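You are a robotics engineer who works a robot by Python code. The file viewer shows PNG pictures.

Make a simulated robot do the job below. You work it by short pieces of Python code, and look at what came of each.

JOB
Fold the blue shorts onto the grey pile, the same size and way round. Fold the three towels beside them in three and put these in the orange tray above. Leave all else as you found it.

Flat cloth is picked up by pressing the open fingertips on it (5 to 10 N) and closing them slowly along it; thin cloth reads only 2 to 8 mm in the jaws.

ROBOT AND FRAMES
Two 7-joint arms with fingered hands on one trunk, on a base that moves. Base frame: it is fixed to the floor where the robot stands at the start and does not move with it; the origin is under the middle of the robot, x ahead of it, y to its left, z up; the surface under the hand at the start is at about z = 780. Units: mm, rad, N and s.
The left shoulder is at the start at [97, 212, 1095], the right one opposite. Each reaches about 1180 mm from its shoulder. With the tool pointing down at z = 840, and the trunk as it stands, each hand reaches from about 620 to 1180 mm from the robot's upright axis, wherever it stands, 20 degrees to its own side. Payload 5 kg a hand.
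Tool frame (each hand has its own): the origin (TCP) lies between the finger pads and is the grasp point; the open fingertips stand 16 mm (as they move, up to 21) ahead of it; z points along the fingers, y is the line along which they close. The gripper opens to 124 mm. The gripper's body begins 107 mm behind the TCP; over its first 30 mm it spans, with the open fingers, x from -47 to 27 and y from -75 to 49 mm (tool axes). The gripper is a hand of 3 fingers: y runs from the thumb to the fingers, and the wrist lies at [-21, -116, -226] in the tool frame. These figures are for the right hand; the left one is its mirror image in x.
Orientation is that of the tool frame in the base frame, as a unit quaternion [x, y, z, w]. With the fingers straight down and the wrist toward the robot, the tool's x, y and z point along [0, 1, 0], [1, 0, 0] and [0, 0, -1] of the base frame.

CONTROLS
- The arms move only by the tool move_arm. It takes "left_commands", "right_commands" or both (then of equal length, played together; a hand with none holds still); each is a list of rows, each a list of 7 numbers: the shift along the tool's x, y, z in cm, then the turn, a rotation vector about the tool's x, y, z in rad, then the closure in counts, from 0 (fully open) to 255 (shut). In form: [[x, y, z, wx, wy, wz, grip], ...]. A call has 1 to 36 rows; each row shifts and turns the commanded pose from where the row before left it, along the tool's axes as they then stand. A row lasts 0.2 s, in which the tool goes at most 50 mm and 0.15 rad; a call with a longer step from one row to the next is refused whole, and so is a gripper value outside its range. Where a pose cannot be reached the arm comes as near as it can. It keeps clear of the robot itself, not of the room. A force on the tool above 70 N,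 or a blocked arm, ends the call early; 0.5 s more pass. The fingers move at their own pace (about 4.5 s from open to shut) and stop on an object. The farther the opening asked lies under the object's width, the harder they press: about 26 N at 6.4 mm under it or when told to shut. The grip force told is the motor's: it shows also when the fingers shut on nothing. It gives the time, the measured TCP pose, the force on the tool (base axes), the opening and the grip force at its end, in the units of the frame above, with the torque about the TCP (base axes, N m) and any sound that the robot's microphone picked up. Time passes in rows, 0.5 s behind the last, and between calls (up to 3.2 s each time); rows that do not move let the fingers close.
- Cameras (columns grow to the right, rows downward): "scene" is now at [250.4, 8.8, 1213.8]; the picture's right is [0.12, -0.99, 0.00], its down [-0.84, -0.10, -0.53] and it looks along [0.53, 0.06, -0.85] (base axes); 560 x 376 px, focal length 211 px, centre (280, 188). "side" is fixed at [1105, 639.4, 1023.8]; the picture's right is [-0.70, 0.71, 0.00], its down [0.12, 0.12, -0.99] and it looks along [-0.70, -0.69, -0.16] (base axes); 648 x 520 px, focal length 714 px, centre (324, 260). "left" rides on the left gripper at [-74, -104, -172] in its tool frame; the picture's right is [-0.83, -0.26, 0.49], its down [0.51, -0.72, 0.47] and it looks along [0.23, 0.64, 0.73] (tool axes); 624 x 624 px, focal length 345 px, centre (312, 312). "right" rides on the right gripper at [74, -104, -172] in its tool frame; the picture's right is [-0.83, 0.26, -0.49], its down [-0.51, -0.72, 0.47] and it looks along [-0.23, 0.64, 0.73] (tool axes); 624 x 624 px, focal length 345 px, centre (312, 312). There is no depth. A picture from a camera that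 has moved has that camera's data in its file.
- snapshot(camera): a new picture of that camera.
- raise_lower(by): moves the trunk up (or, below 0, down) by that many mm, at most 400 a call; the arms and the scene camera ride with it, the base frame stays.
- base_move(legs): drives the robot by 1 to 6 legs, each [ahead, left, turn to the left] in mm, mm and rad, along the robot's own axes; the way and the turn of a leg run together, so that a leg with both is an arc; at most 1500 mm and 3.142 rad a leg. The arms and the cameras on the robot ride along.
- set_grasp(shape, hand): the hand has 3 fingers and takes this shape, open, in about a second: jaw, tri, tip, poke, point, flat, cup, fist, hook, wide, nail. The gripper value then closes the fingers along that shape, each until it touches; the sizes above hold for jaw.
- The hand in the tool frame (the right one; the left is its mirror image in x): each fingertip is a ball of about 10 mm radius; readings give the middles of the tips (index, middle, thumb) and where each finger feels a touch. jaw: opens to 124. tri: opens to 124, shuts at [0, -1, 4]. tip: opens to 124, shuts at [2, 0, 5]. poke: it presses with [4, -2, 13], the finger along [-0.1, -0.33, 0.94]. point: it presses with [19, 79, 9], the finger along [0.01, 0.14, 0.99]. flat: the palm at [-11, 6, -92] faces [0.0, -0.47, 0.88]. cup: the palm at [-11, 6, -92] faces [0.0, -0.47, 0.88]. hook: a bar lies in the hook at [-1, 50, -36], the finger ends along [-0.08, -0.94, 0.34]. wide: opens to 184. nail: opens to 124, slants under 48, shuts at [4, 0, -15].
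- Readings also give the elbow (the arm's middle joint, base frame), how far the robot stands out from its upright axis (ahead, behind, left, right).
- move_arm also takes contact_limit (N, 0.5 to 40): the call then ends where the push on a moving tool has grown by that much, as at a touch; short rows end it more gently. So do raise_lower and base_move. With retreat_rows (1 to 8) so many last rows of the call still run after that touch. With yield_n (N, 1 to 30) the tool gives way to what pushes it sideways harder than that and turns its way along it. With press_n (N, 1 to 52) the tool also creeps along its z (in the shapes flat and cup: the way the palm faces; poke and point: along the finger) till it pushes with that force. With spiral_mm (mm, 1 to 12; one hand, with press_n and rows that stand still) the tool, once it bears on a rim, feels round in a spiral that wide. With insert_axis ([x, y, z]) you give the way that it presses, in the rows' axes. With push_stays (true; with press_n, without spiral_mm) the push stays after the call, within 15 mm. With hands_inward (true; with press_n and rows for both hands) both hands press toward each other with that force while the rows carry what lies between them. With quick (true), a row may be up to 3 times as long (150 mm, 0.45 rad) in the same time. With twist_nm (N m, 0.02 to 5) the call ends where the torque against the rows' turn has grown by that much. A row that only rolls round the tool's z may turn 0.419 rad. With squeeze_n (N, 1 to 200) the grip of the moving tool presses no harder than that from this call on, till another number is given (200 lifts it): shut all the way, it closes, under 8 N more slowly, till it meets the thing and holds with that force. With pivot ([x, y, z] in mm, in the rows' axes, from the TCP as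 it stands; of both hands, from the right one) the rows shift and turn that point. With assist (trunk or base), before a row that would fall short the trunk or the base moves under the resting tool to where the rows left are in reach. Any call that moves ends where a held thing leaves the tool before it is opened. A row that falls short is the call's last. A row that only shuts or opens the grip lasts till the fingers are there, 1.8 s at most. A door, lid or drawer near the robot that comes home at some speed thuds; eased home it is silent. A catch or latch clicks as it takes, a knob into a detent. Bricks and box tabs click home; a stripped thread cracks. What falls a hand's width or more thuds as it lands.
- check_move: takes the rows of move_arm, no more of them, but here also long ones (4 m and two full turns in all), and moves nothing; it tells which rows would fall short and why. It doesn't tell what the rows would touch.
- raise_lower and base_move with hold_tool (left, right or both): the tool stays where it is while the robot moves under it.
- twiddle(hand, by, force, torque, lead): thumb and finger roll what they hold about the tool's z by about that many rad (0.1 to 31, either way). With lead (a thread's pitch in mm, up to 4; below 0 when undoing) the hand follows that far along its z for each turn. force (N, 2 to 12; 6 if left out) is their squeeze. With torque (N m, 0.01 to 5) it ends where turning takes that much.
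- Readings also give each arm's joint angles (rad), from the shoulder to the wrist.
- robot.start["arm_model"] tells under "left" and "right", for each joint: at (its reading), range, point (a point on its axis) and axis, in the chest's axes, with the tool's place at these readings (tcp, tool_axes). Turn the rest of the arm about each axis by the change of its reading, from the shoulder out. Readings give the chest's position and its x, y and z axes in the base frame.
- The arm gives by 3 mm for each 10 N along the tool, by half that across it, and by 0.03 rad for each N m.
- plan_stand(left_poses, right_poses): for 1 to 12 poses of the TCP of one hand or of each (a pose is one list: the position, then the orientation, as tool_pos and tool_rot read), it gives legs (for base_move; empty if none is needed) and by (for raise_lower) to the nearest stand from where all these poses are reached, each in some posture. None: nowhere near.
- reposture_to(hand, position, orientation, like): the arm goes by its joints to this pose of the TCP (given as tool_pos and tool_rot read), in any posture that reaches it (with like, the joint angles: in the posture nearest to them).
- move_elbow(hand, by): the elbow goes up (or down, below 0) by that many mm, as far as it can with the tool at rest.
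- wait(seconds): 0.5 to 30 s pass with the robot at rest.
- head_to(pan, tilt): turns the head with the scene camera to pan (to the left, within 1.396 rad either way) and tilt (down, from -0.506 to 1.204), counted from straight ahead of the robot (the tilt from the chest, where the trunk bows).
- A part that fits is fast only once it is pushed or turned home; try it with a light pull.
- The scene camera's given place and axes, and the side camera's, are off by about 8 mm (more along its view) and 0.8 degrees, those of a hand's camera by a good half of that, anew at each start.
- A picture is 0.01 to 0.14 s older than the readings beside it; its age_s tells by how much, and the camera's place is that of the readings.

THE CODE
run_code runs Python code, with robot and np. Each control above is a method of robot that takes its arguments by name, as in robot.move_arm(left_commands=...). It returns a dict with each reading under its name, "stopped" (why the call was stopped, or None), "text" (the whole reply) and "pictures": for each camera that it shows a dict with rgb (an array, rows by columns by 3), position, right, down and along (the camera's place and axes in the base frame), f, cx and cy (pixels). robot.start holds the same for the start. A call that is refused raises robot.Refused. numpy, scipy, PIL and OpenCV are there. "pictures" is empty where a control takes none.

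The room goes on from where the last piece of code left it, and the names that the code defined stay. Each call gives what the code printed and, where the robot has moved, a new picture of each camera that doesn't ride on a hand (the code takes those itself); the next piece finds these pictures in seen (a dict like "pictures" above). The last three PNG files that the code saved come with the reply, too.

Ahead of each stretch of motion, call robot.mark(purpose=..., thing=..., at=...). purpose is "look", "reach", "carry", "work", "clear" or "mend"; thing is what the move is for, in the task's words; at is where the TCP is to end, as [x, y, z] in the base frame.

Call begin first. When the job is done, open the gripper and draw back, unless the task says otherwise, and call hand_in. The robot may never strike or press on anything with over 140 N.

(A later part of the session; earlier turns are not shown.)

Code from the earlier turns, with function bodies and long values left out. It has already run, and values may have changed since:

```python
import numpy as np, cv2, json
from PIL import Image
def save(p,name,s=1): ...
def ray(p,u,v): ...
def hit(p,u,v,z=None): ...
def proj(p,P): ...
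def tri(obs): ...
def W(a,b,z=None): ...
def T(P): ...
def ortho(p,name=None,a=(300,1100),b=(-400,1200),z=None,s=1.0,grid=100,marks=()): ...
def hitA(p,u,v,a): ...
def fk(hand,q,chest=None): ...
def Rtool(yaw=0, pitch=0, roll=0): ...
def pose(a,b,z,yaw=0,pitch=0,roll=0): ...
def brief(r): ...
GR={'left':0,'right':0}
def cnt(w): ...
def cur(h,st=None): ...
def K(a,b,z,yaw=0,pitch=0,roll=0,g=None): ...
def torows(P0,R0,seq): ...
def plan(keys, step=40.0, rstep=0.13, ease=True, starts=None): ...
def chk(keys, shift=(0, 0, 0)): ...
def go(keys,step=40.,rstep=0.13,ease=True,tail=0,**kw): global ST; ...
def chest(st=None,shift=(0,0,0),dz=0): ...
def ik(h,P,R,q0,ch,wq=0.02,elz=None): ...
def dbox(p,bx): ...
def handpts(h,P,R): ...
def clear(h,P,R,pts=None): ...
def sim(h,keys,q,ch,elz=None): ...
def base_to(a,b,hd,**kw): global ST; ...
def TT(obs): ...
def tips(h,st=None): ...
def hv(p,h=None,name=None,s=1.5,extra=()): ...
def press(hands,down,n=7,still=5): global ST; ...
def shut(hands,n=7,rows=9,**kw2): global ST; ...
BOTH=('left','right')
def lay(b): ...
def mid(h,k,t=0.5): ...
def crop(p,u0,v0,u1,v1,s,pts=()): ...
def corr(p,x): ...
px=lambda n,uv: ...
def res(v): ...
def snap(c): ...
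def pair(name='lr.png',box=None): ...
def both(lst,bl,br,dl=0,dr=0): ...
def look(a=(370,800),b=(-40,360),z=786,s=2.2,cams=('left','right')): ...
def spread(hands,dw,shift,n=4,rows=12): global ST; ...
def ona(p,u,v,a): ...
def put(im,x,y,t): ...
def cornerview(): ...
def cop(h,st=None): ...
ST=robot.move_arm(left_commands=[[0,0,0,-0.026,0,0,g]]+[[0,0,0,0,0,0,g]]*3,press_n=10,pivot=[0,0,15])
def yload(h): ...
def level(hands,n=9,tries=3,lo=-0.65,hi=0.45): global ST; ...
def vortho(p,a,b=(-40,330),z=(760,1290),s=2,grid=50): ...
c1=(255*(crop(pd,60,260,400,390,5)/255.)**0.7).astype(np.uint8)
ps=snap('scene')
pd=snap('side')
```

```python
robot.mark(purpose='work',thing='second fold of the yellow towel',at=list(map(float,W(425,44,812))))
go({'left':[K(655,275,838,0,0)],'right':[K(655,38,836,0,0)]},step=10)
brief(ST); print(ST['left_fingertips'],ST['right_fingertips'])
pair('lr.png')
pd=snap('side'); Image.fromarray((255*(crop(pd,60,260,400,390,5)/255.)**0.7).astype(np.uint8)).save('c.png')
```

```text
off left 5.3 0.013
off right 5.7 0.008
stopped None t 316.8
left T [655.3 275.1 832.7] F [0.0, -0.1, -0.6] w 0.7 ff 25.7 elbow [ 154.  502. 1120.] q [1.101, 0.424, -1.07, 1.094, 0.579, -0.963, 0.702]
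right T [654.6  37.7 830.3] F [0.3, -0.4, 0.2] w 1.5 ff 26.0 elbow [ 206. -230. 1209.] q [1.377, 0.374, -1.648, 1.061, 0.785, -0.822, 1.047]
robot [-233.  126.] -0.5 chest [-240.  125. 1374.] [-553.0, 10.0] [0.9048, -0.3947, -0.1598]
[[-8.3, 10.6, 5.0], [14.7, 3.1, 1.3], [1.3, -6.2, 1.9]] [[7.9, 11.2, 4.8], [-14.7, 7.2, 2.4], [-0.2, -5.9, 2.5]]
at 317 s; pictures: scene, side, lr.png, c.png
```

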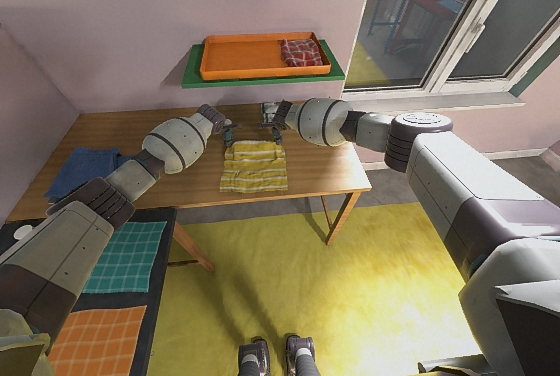

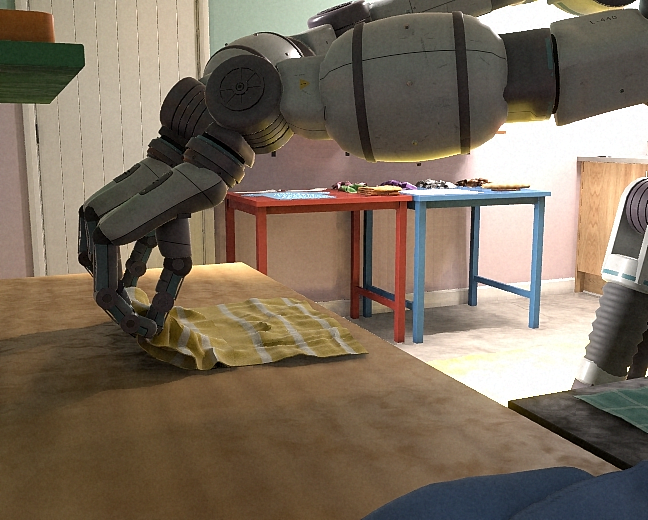

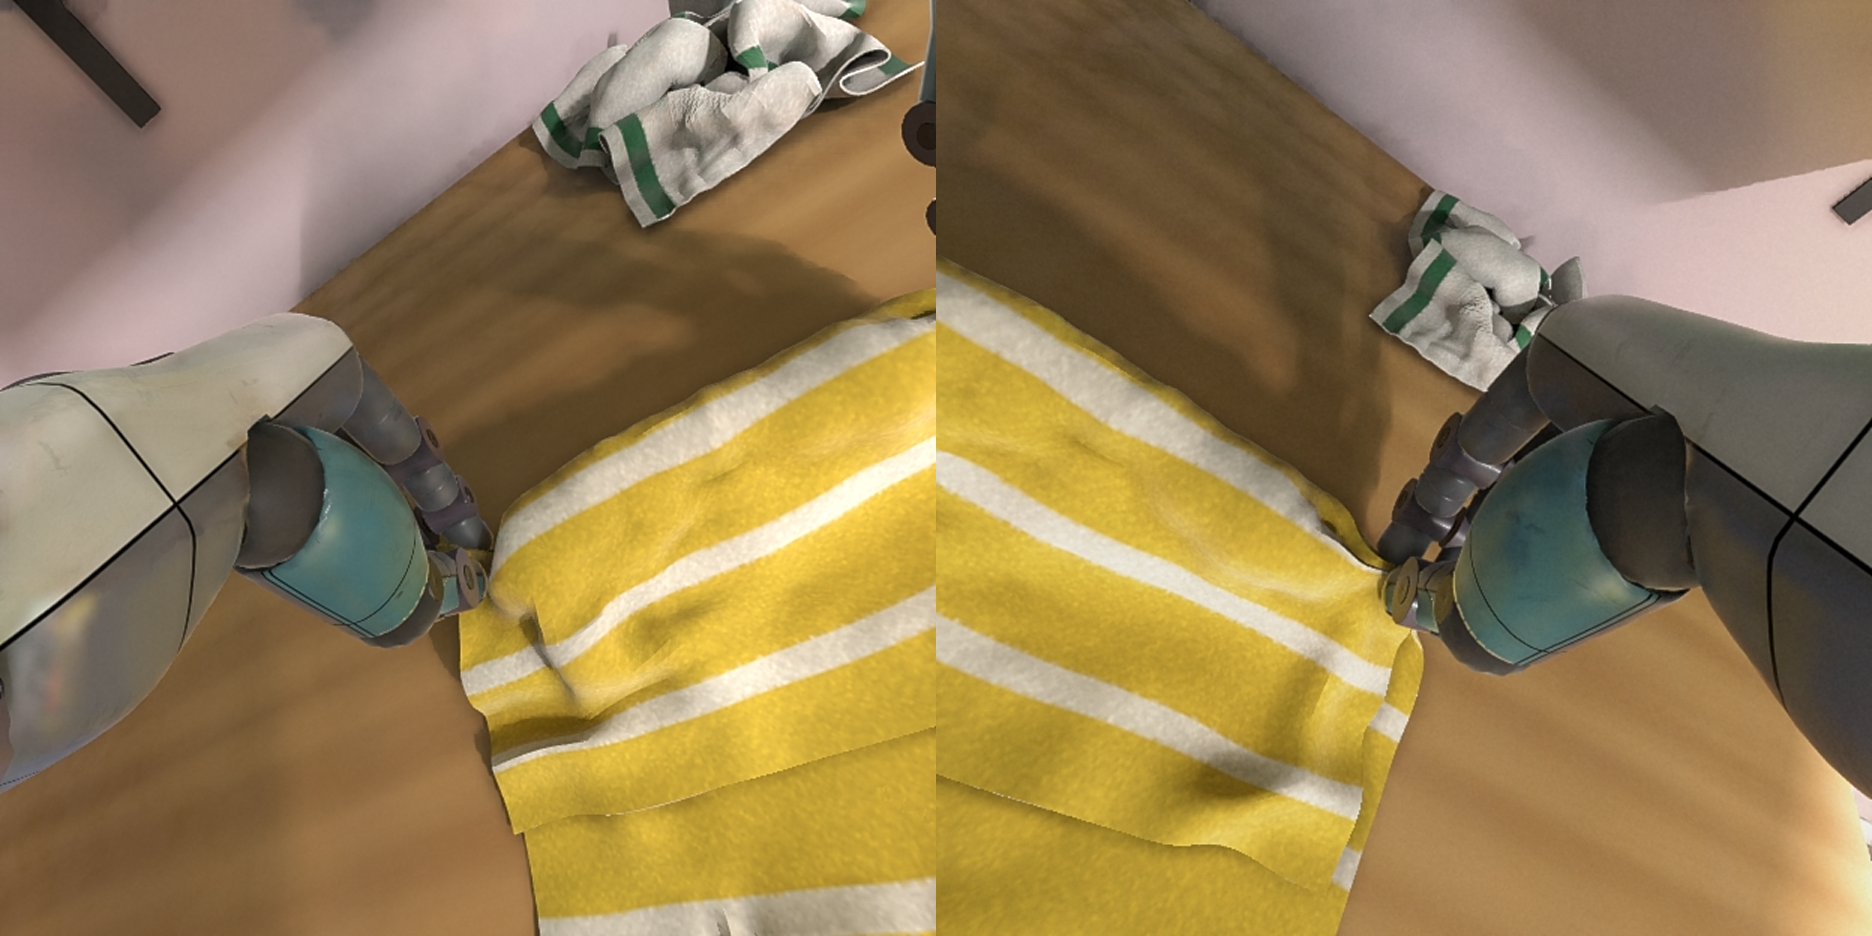

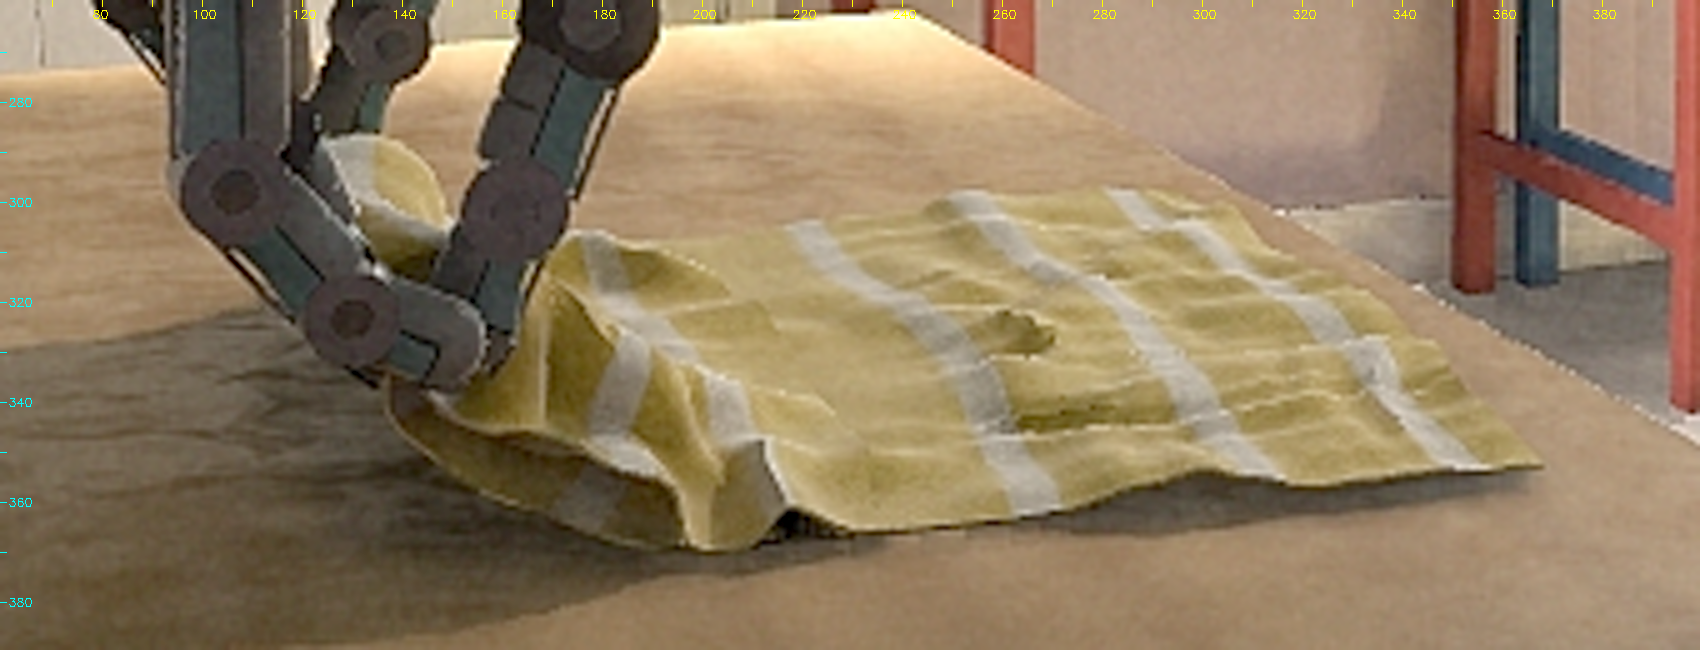

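```python
kl=[K(620,280,885,0,6),K(560,286,913,0,14),K(500,290,903,0,22),K(452,293,866,0,30),K(424,295,832,0,34)]
kr=[K(620,39,885,0,6),K(560,40,913,0,14),K(500,41,903,0,22),K(450,42,866,0,30),K(420,43,832,0,34)]
go({'left':kl,'right':kr},step=18)
brief(ST)
ps=snap('scene'); ortho(ps,'o.png',a=(340,660),b=(-60,360),z=790,s=2.4,grid=50); look(a=(350,640),b=(-20,350),z=795,s=2.5)
pd=snap('side'); Image.fromarray((255*(crop(pd,120,250,460,390,5)/255.)**0.7).astype(np.uint8)).save('c.png')
```

```text
stopped None t 321.7
left T [423.8 294.1 832.8] F [0.1, -0.3, -0.4] w 0.7 ff 25.9 elbow [ -76.  651. 1037.] q [0.508, 0.782, -0.993, 1.908, -0.546, -0.929, 1.485]
right T [420.3  42.3 831.6] F [-1.2, -1.3, -0.3] w 1.5 ff 26.3 elbow [  82. -369. 1129.] q [1.079, 0.7, -1.733, 1.881, -0.452, -1.255, 1.847]
robot [-233.  126.] -0.5 chest [-240.  125. 1374.] [-553.0, 10.0] [0.9046, -0.3946, -0.1612]
at 322 s; pictures: scene, side, o.png, o2.png, c.png
```

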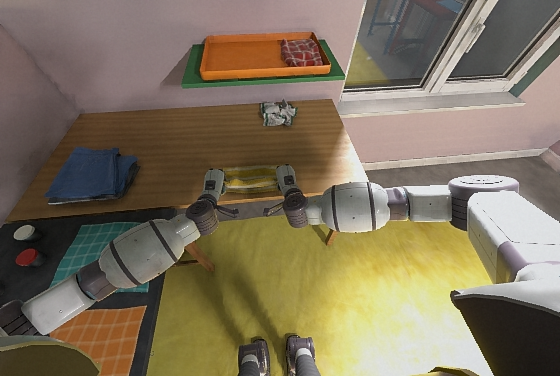

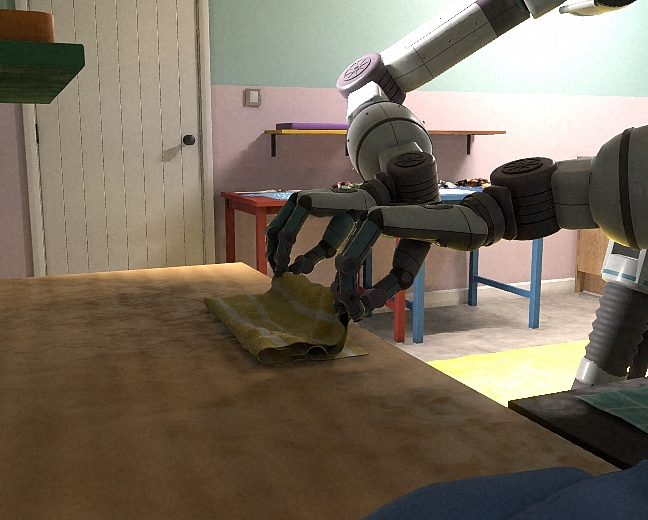

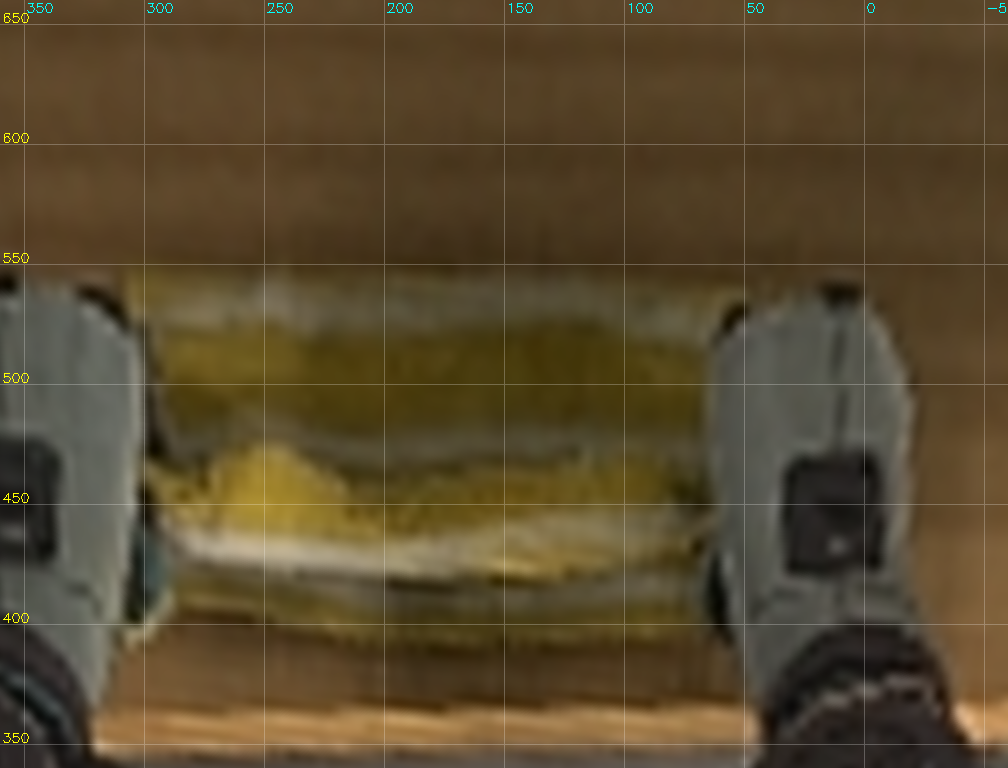

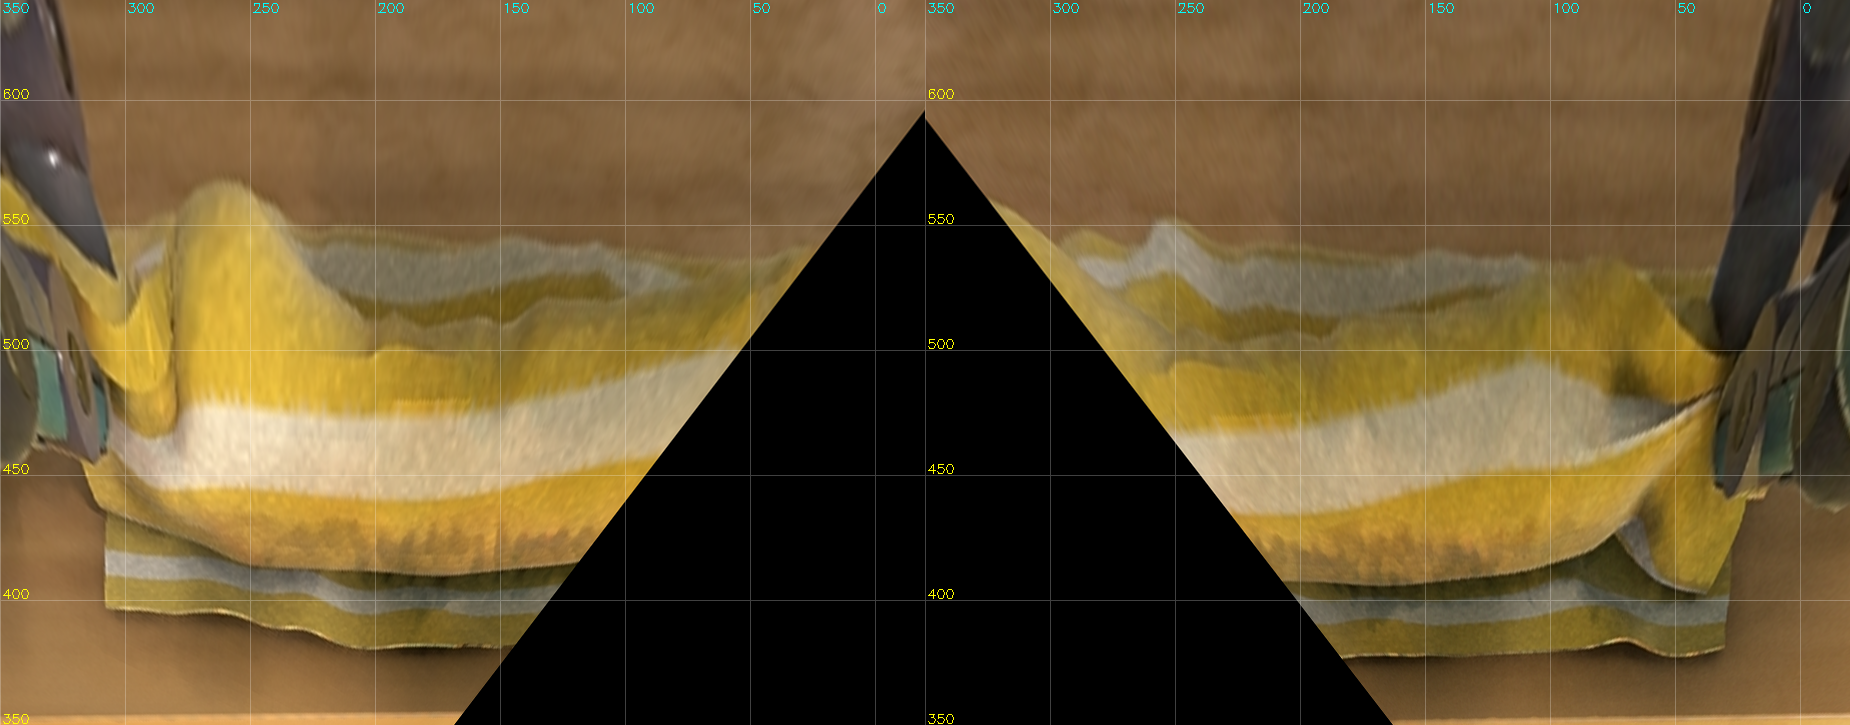

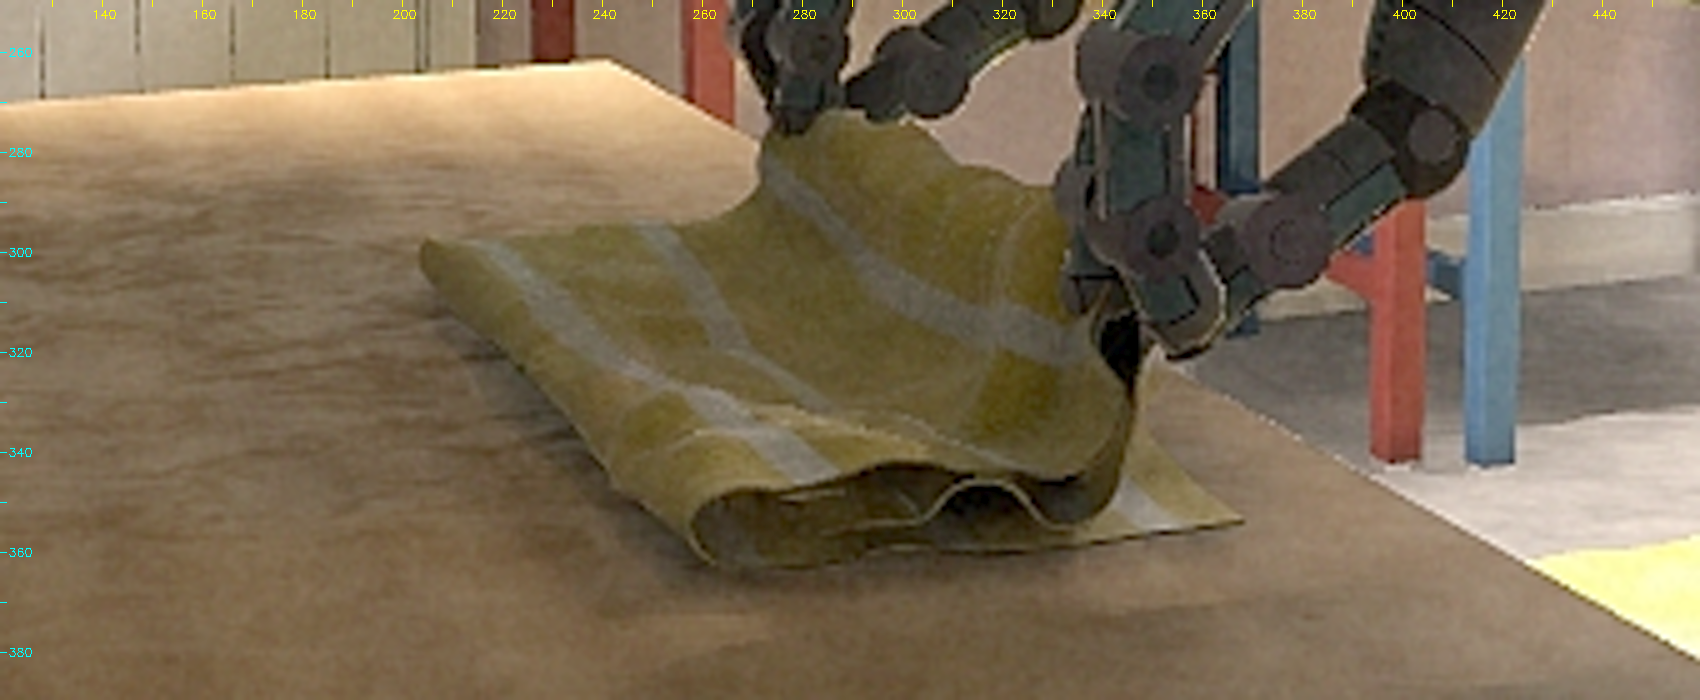

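```python
go({'left':[K(410,296,821,0,35),K(402,297,812,0,35)],'right':[K(404,43,820,0,35),K(396,43,811,0,35)]},step=8)
robot.mark(purpose='clear',thing='folded yellow towel',at=list(map(float,W(400,43,880))))
GR['left']=cnt(3); GR['right']=cnt(3)
go({'left':[K(397,297,817,0,35,g=cnt(24))],'right':[K(391,43,816,0,35,g=cnt(24))]},step=2,ease=False,tail=1)
go({'left':[K(385,300,850,0,30),K(395,315,905,0,18)],'right':[K(380,42,850,5,28),K(400,35,900,25,12,g=cnt(44))]},step=22)
brief(ST)
ps=snap('scene'); ortho(ps,'o.png',a=(340,660),b=(-60,360),z=790,s=2.4,grid=50); look(a=(350,640),b=(-20,350),z=792,s=2.5)
pd=snap('side'); Image.fromarray((255*(crop(pd,120,250,460,390,5)/255.)**0.7).astype(np.uint8)).save('c.png')
```

```text
stopped None t 327.5
left T [394.  315.  905.9] F [-0.4, -0.1, -0.3] w 22.6 ff 0.1 elbow [ -46.  695. 1102.] q [0.665, 0.911, -0.983, 2.107, 0.024, -1.121, 1.22]
right T [399.1  34.3 900.4] F [0.0, -0.9, 0.0] w 42.5 ff 0.1 elbow [  98. -429. 1264.] q [1.443, 0.86, -1.85, 2.004, 0.265, -0.761, 1.339]
robot [-233.  126.] -0.5 chest [-239.  125. 1373.] [-553.0, 10.0] [0.9044, -0.3946, -0.1622]
at 327 s; pictures: scene, side, o.png, o2.png, c.png
```

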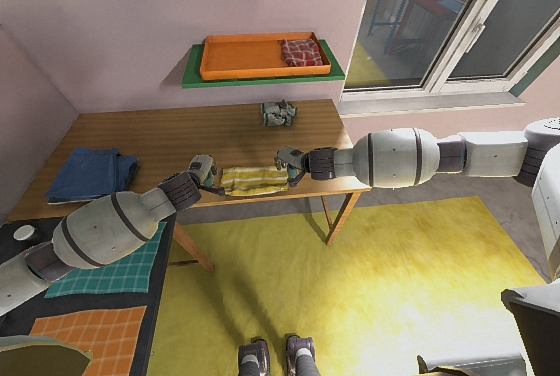

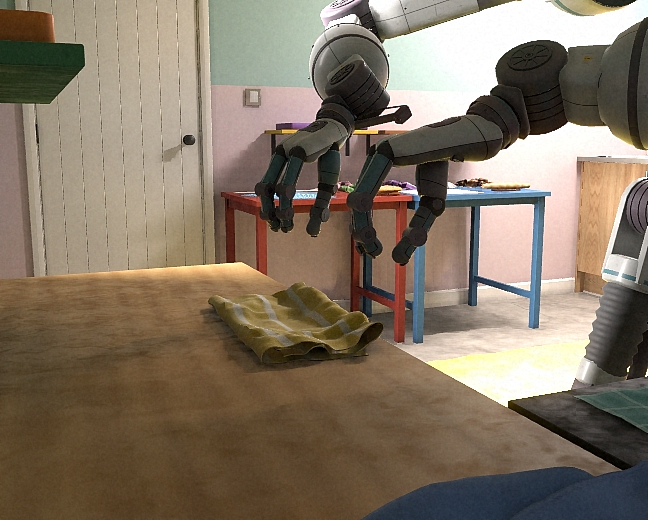

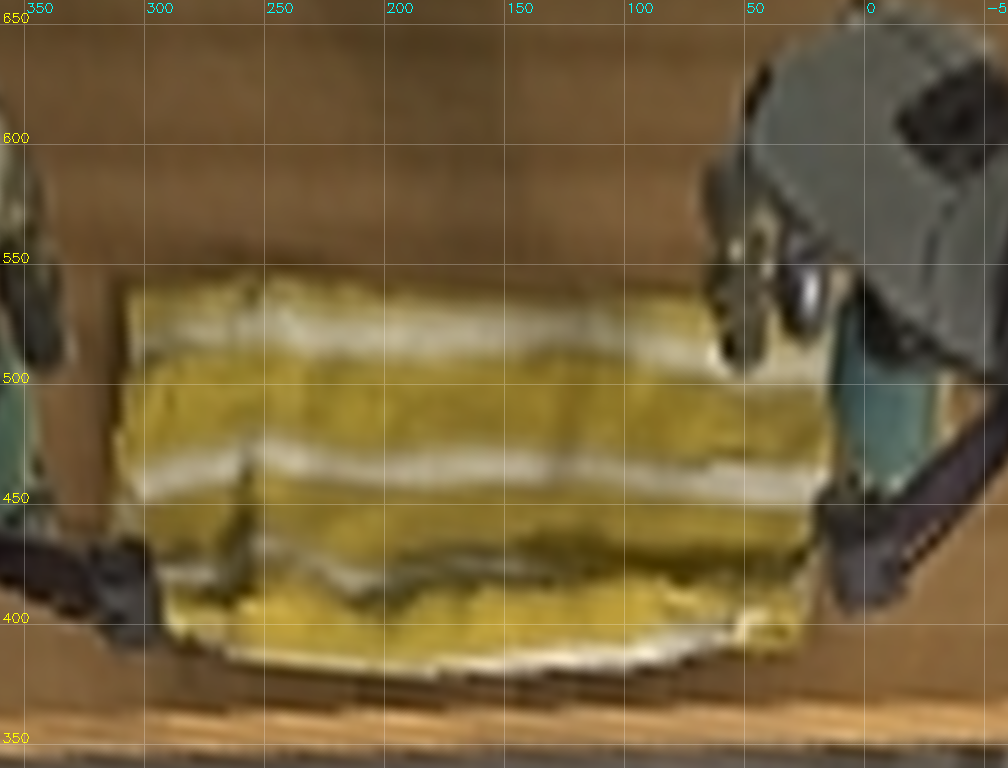

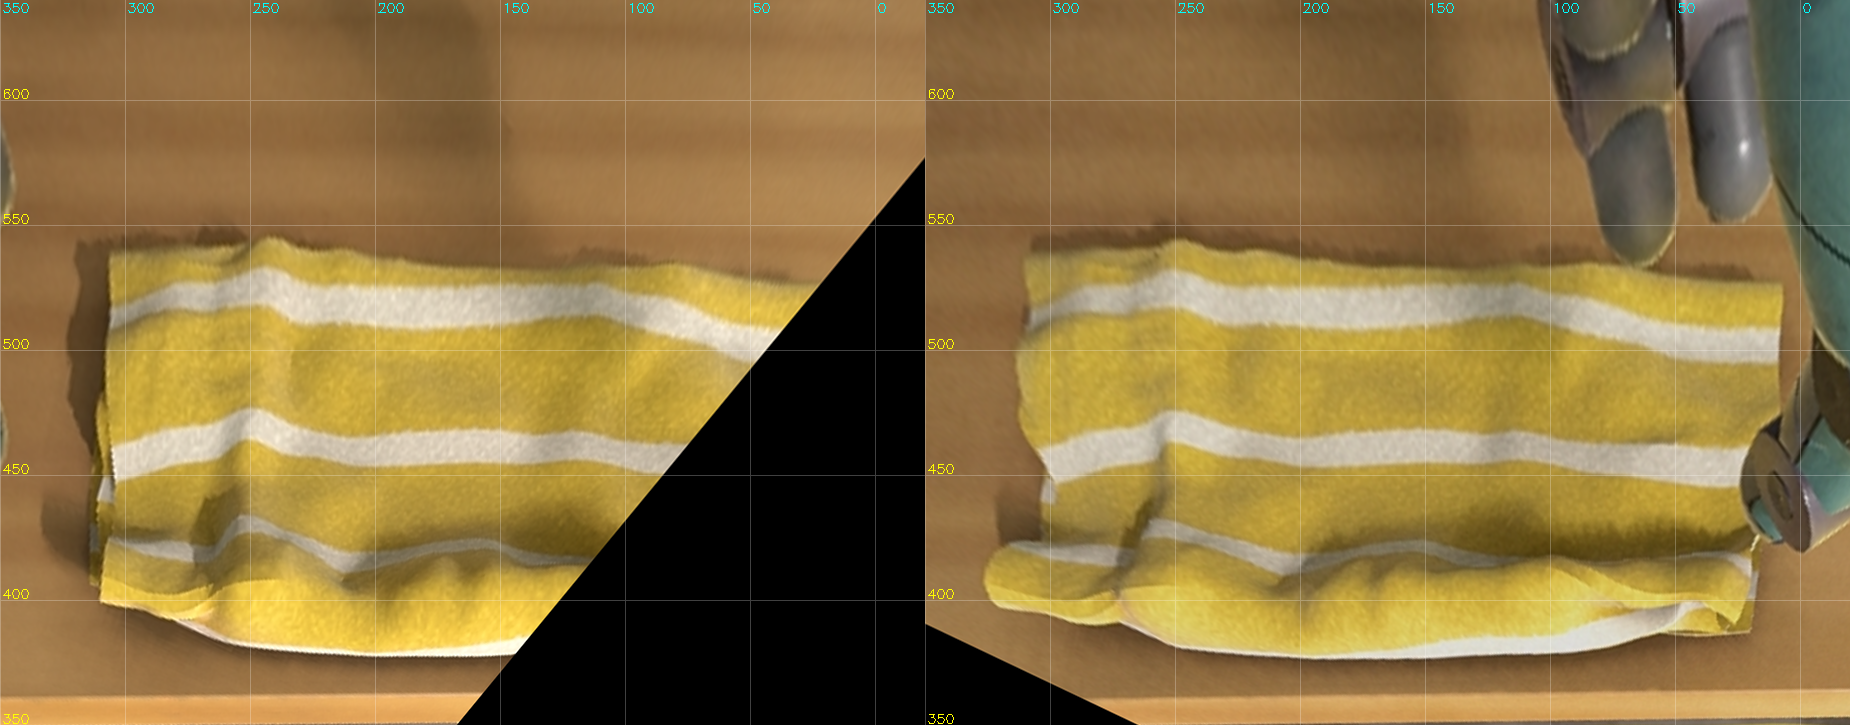

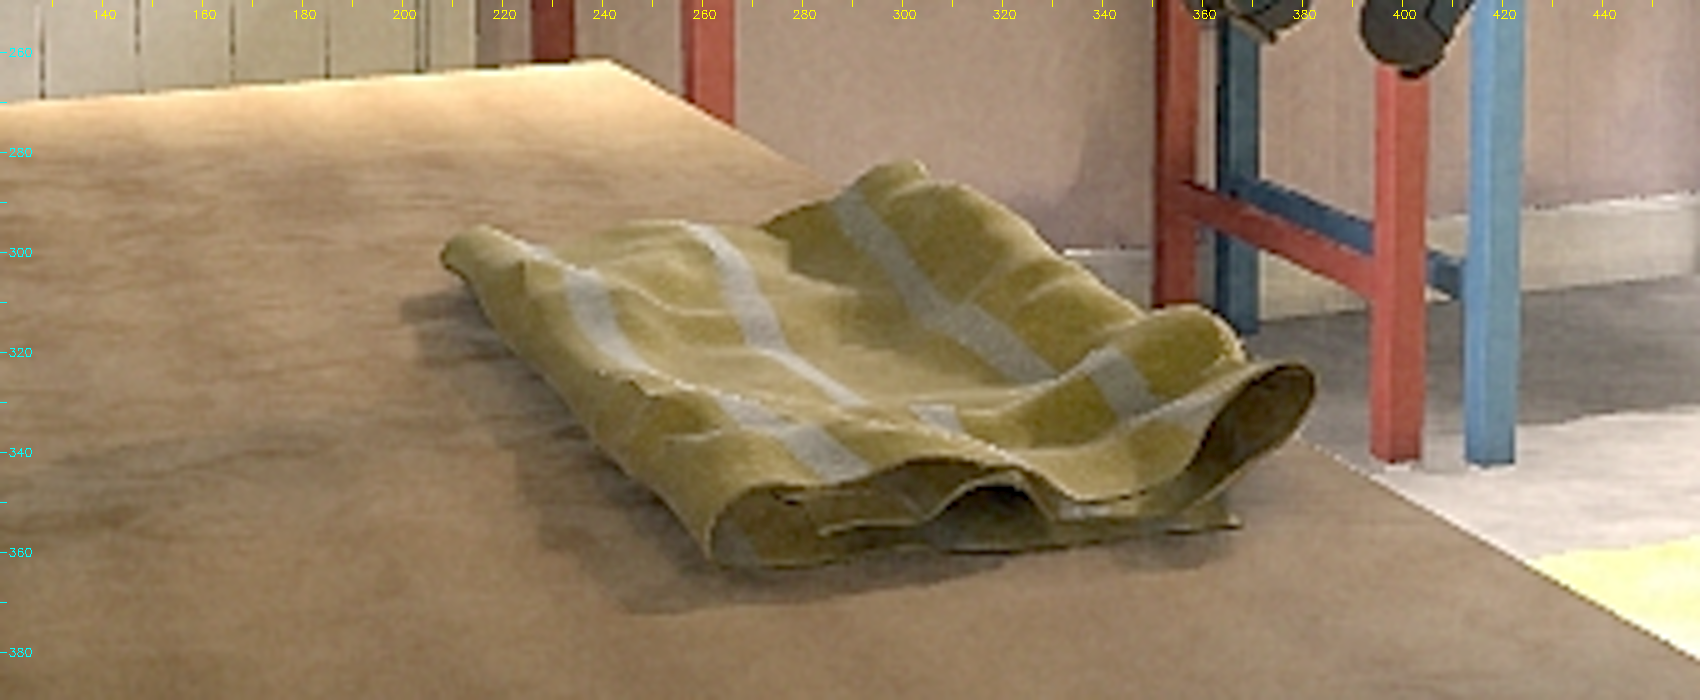

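```python
robot.mark(purpose='reach',thing='short end of the folded yellow towel',at=list(map(float,W(460,66,800))))
kr=[K(440,52,880,60,4,g=cnt(52)),K(459,66,845,87,0),K(459,66,822,87,0)]
kl=[K(392,340,930,0,14),K(390,360,950,0,10),K(390,365,955,0,10)]
sim('right',kr,ST['right_joint angles'],chest()); print(chk({'right':kr,'left':kl}))
go({'right':kr,'left':kl},step=25)
press(['right'],20,n=9,still=4); print(T(cur('right')[0]).round(1),cop('right'))
level(['right'])
brief(ST)
pair('lr.png'); pd=snap('side'); Image.fromarray((255*(crop(pd,120,250,460,390,5)/255.)**0.7).astype(np.uint8)).save('c.png')
```

```text
right [440.  52. 880.] err 0.0 0.0 q [ 1.4   0.76 -1.69  1.67  1.4  -0.54 -0.16] elbow [ 126. -394. 1245.] clear shelf,table (240, 129)
right [459.  66. 845.] err 0.0 0.0 q [ 1.3   0.6  -1.52  1.37  1.79 -0.87 -0.98] elbow [ 154. -330. 1196.] clear shelf,table (176, 90)
right [459.  66. 822.] err 0.0 0.0 q [ 1.27  0.58 -1.52  1.34  1.8  -0.86 -1.02] elbow [ 153. -323. 1184.] clear shelf,table (178, 67)
every row is in reach
left fingertips at the last pose, as now bent (base frame): [[519.0, 165.0, 953.0], [529.0, 188.0, 953.0], [483.0, 191.0, 946.0]]
right fingertips at the last pose, as now bent (base frame): [[454.0, -89.0, 817.0], [475.0, -100.0, 817.0], [434.0, -150.0, 819.0]]
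[460.3  65.4 796.7] ('F tool', array([  0.7,  -0.9, -11.2]), 'M', array([ 0.206, -0.035, -0.001]), 'y of load', np.float64(-18.4), 'x', np.float64(-3.1), None)
right share -0.52 rock 0
stopped None t 332.4
left T [389.3 365.3 954. ] F [0.2, -0.2, 0.1] w 22.6 ff 0.1 elbow [ -43.  730. 1159.] q [0.775, 1.03, -0.949, 2.142, 0.353, -1.161, 1.107]
right T [460.3  65.4 796.7] F [-1.0, -0.4, 11.2] w 50.3 ff 0.0 elbow [ 232. -240. 1340.] q [1.73, 0.368, -2.44, 1.288, -0.188, 0.473, 1.487]
robot [-233.  126.] -0.5 chest [-241.  125. 1373.] [-553.0, 10.0] [0.9045, -0.3946, -0.1618]
at 332 s; pictures: scene, side, lr.png, c.png
```

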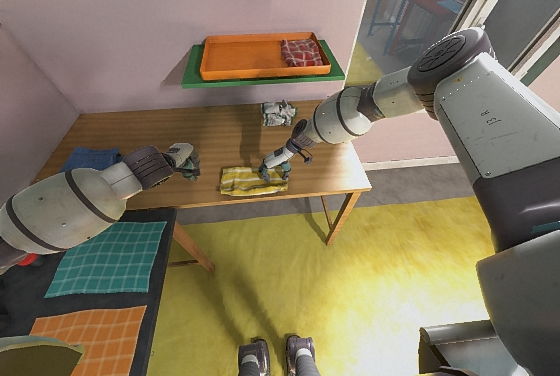

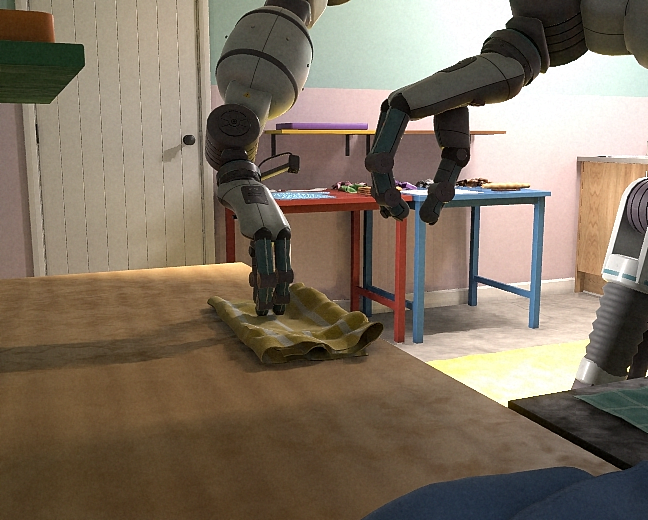

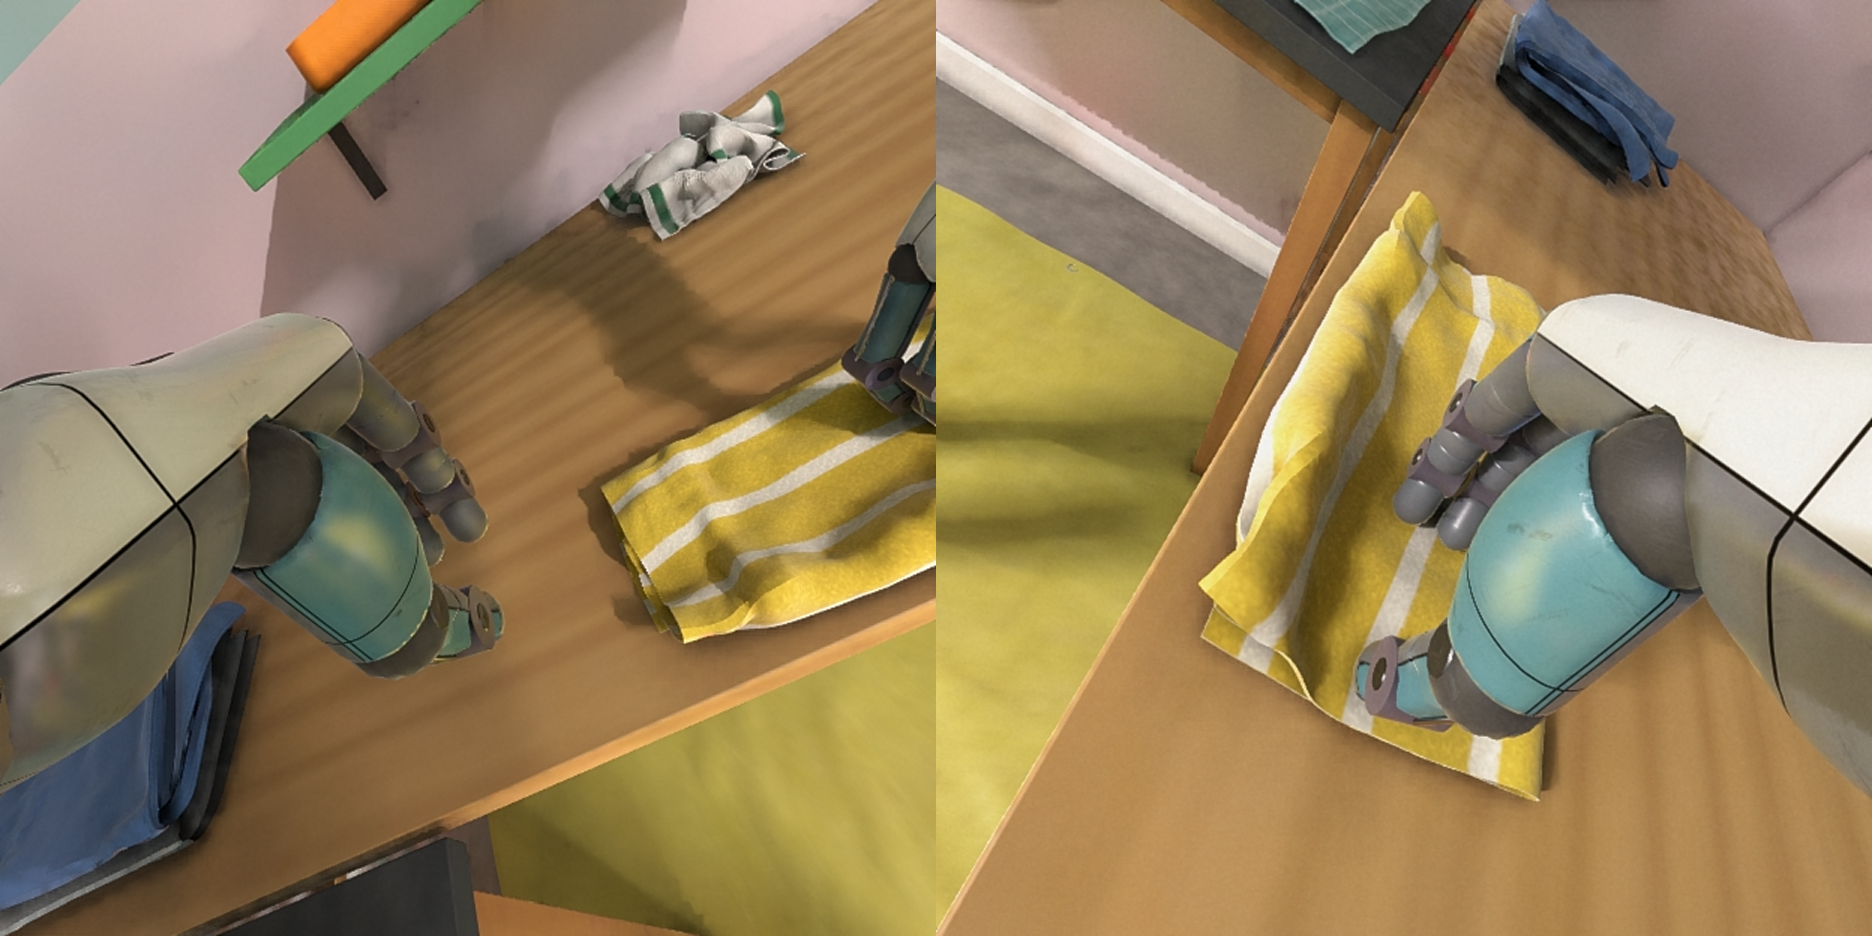

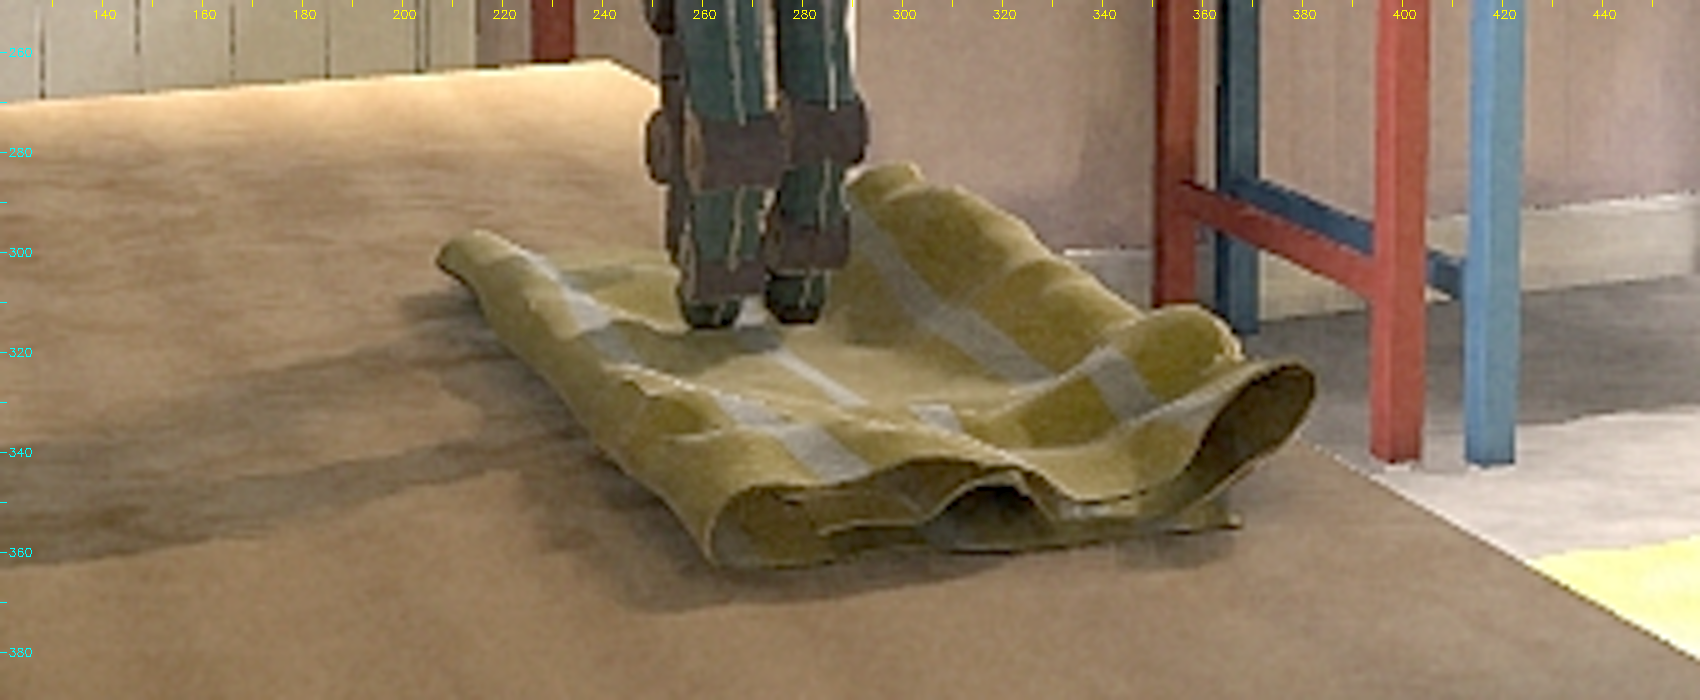

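```python
shut(['right'],n=9,rows=9); brief(ST); print(ST['right_fingertips'])
pair('lr.png'); pd=snap('side'); Image.fromarray((255*(crop(pd,120,250,460,390,5)/255.)**0.7).astype(np.uint8)).save('c.png')
kr=[K(462,75,850,87,0),K(475,115,960,75,5),K(500,140,1080,55,12),K(535,160,1260,25,27),K(570,175,1440,0,40)]
sim('right',kr,ST['right_joint angles'],chest()); print(chk({'right':kr}))
```

```text
stopped None t 337.0
left T [390.  365.3 954.8] F [0.2, -0.3, -0.1] w 22.6 ff 0.0 elbow [ -42.  730. 1160.] q [0.777, 1.03, -0.948, 2.142, 0.353, -1.161, 1.107]
right T [460.3  66.6 795.5] F [1.2, -0.6, 9.8] w 11.8 ff 26.4 elbow [ 232. -242. 1337.] q [1.723, 0.372, -2.431, 1.285, -0.187, 0.478, 1.48]
robot [-233.  126.] -0.5 chest [-240.  125. 1373.] [-553.0, 10.0] [0.9044, -0.3946, -0.1621]
[[8.8, 14.0, 3.7], [-15.4, 15.3, 4.1], [1.5, -6.9, 0.9]]
right [462.  75. 850.] err 0.0 0.0 q [ 1.83  0.37 -2.46  1.36 -0.18  0.48  1.54] elbow [ 231. -244. 1384.] clear shelf,table (173, 95)
right [475. 115. 960.] err 0.0 0.0 q [ 2.    0.4  -2.46  1.53 -0.08  0.33  1.71] elbow [ 218. -254. 1463.] clear shelf,table (196, 210)
right [ 500.  140. 1080.] err 0.0 0.0 q [ 2.21  0.41 -2.49  1.71  0.1   0.04  1.89] elbow [ 188. -259. 1550.] clear shelf,table (160, 336)
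right [ 535.  160. 1260.] err 0.0 0.0 q [ 2.47  0.36 -2.45  1.89  0.4  -0.51  2.08] elbow [ 133. -238. 1655.] clear shelf,table (236, 512)
right [ 570.  175. 1440.] err 0.0 0.0 q [ 2.67  0.17 -2.4   1.79  0.81 -0.9   2.08] elbow [  79. -147. 1738.] clear shelf,table (386, 669)
every row is in reach
right fingertips at the last pose, as now bent (base frame): [[609.0, -58.0, 1441.0], [600.0, -81.0, 1442.0], [589.0, -58.0, 1430.0]]
at 337 s; pictures: scene, side, lr.png, c.png
```

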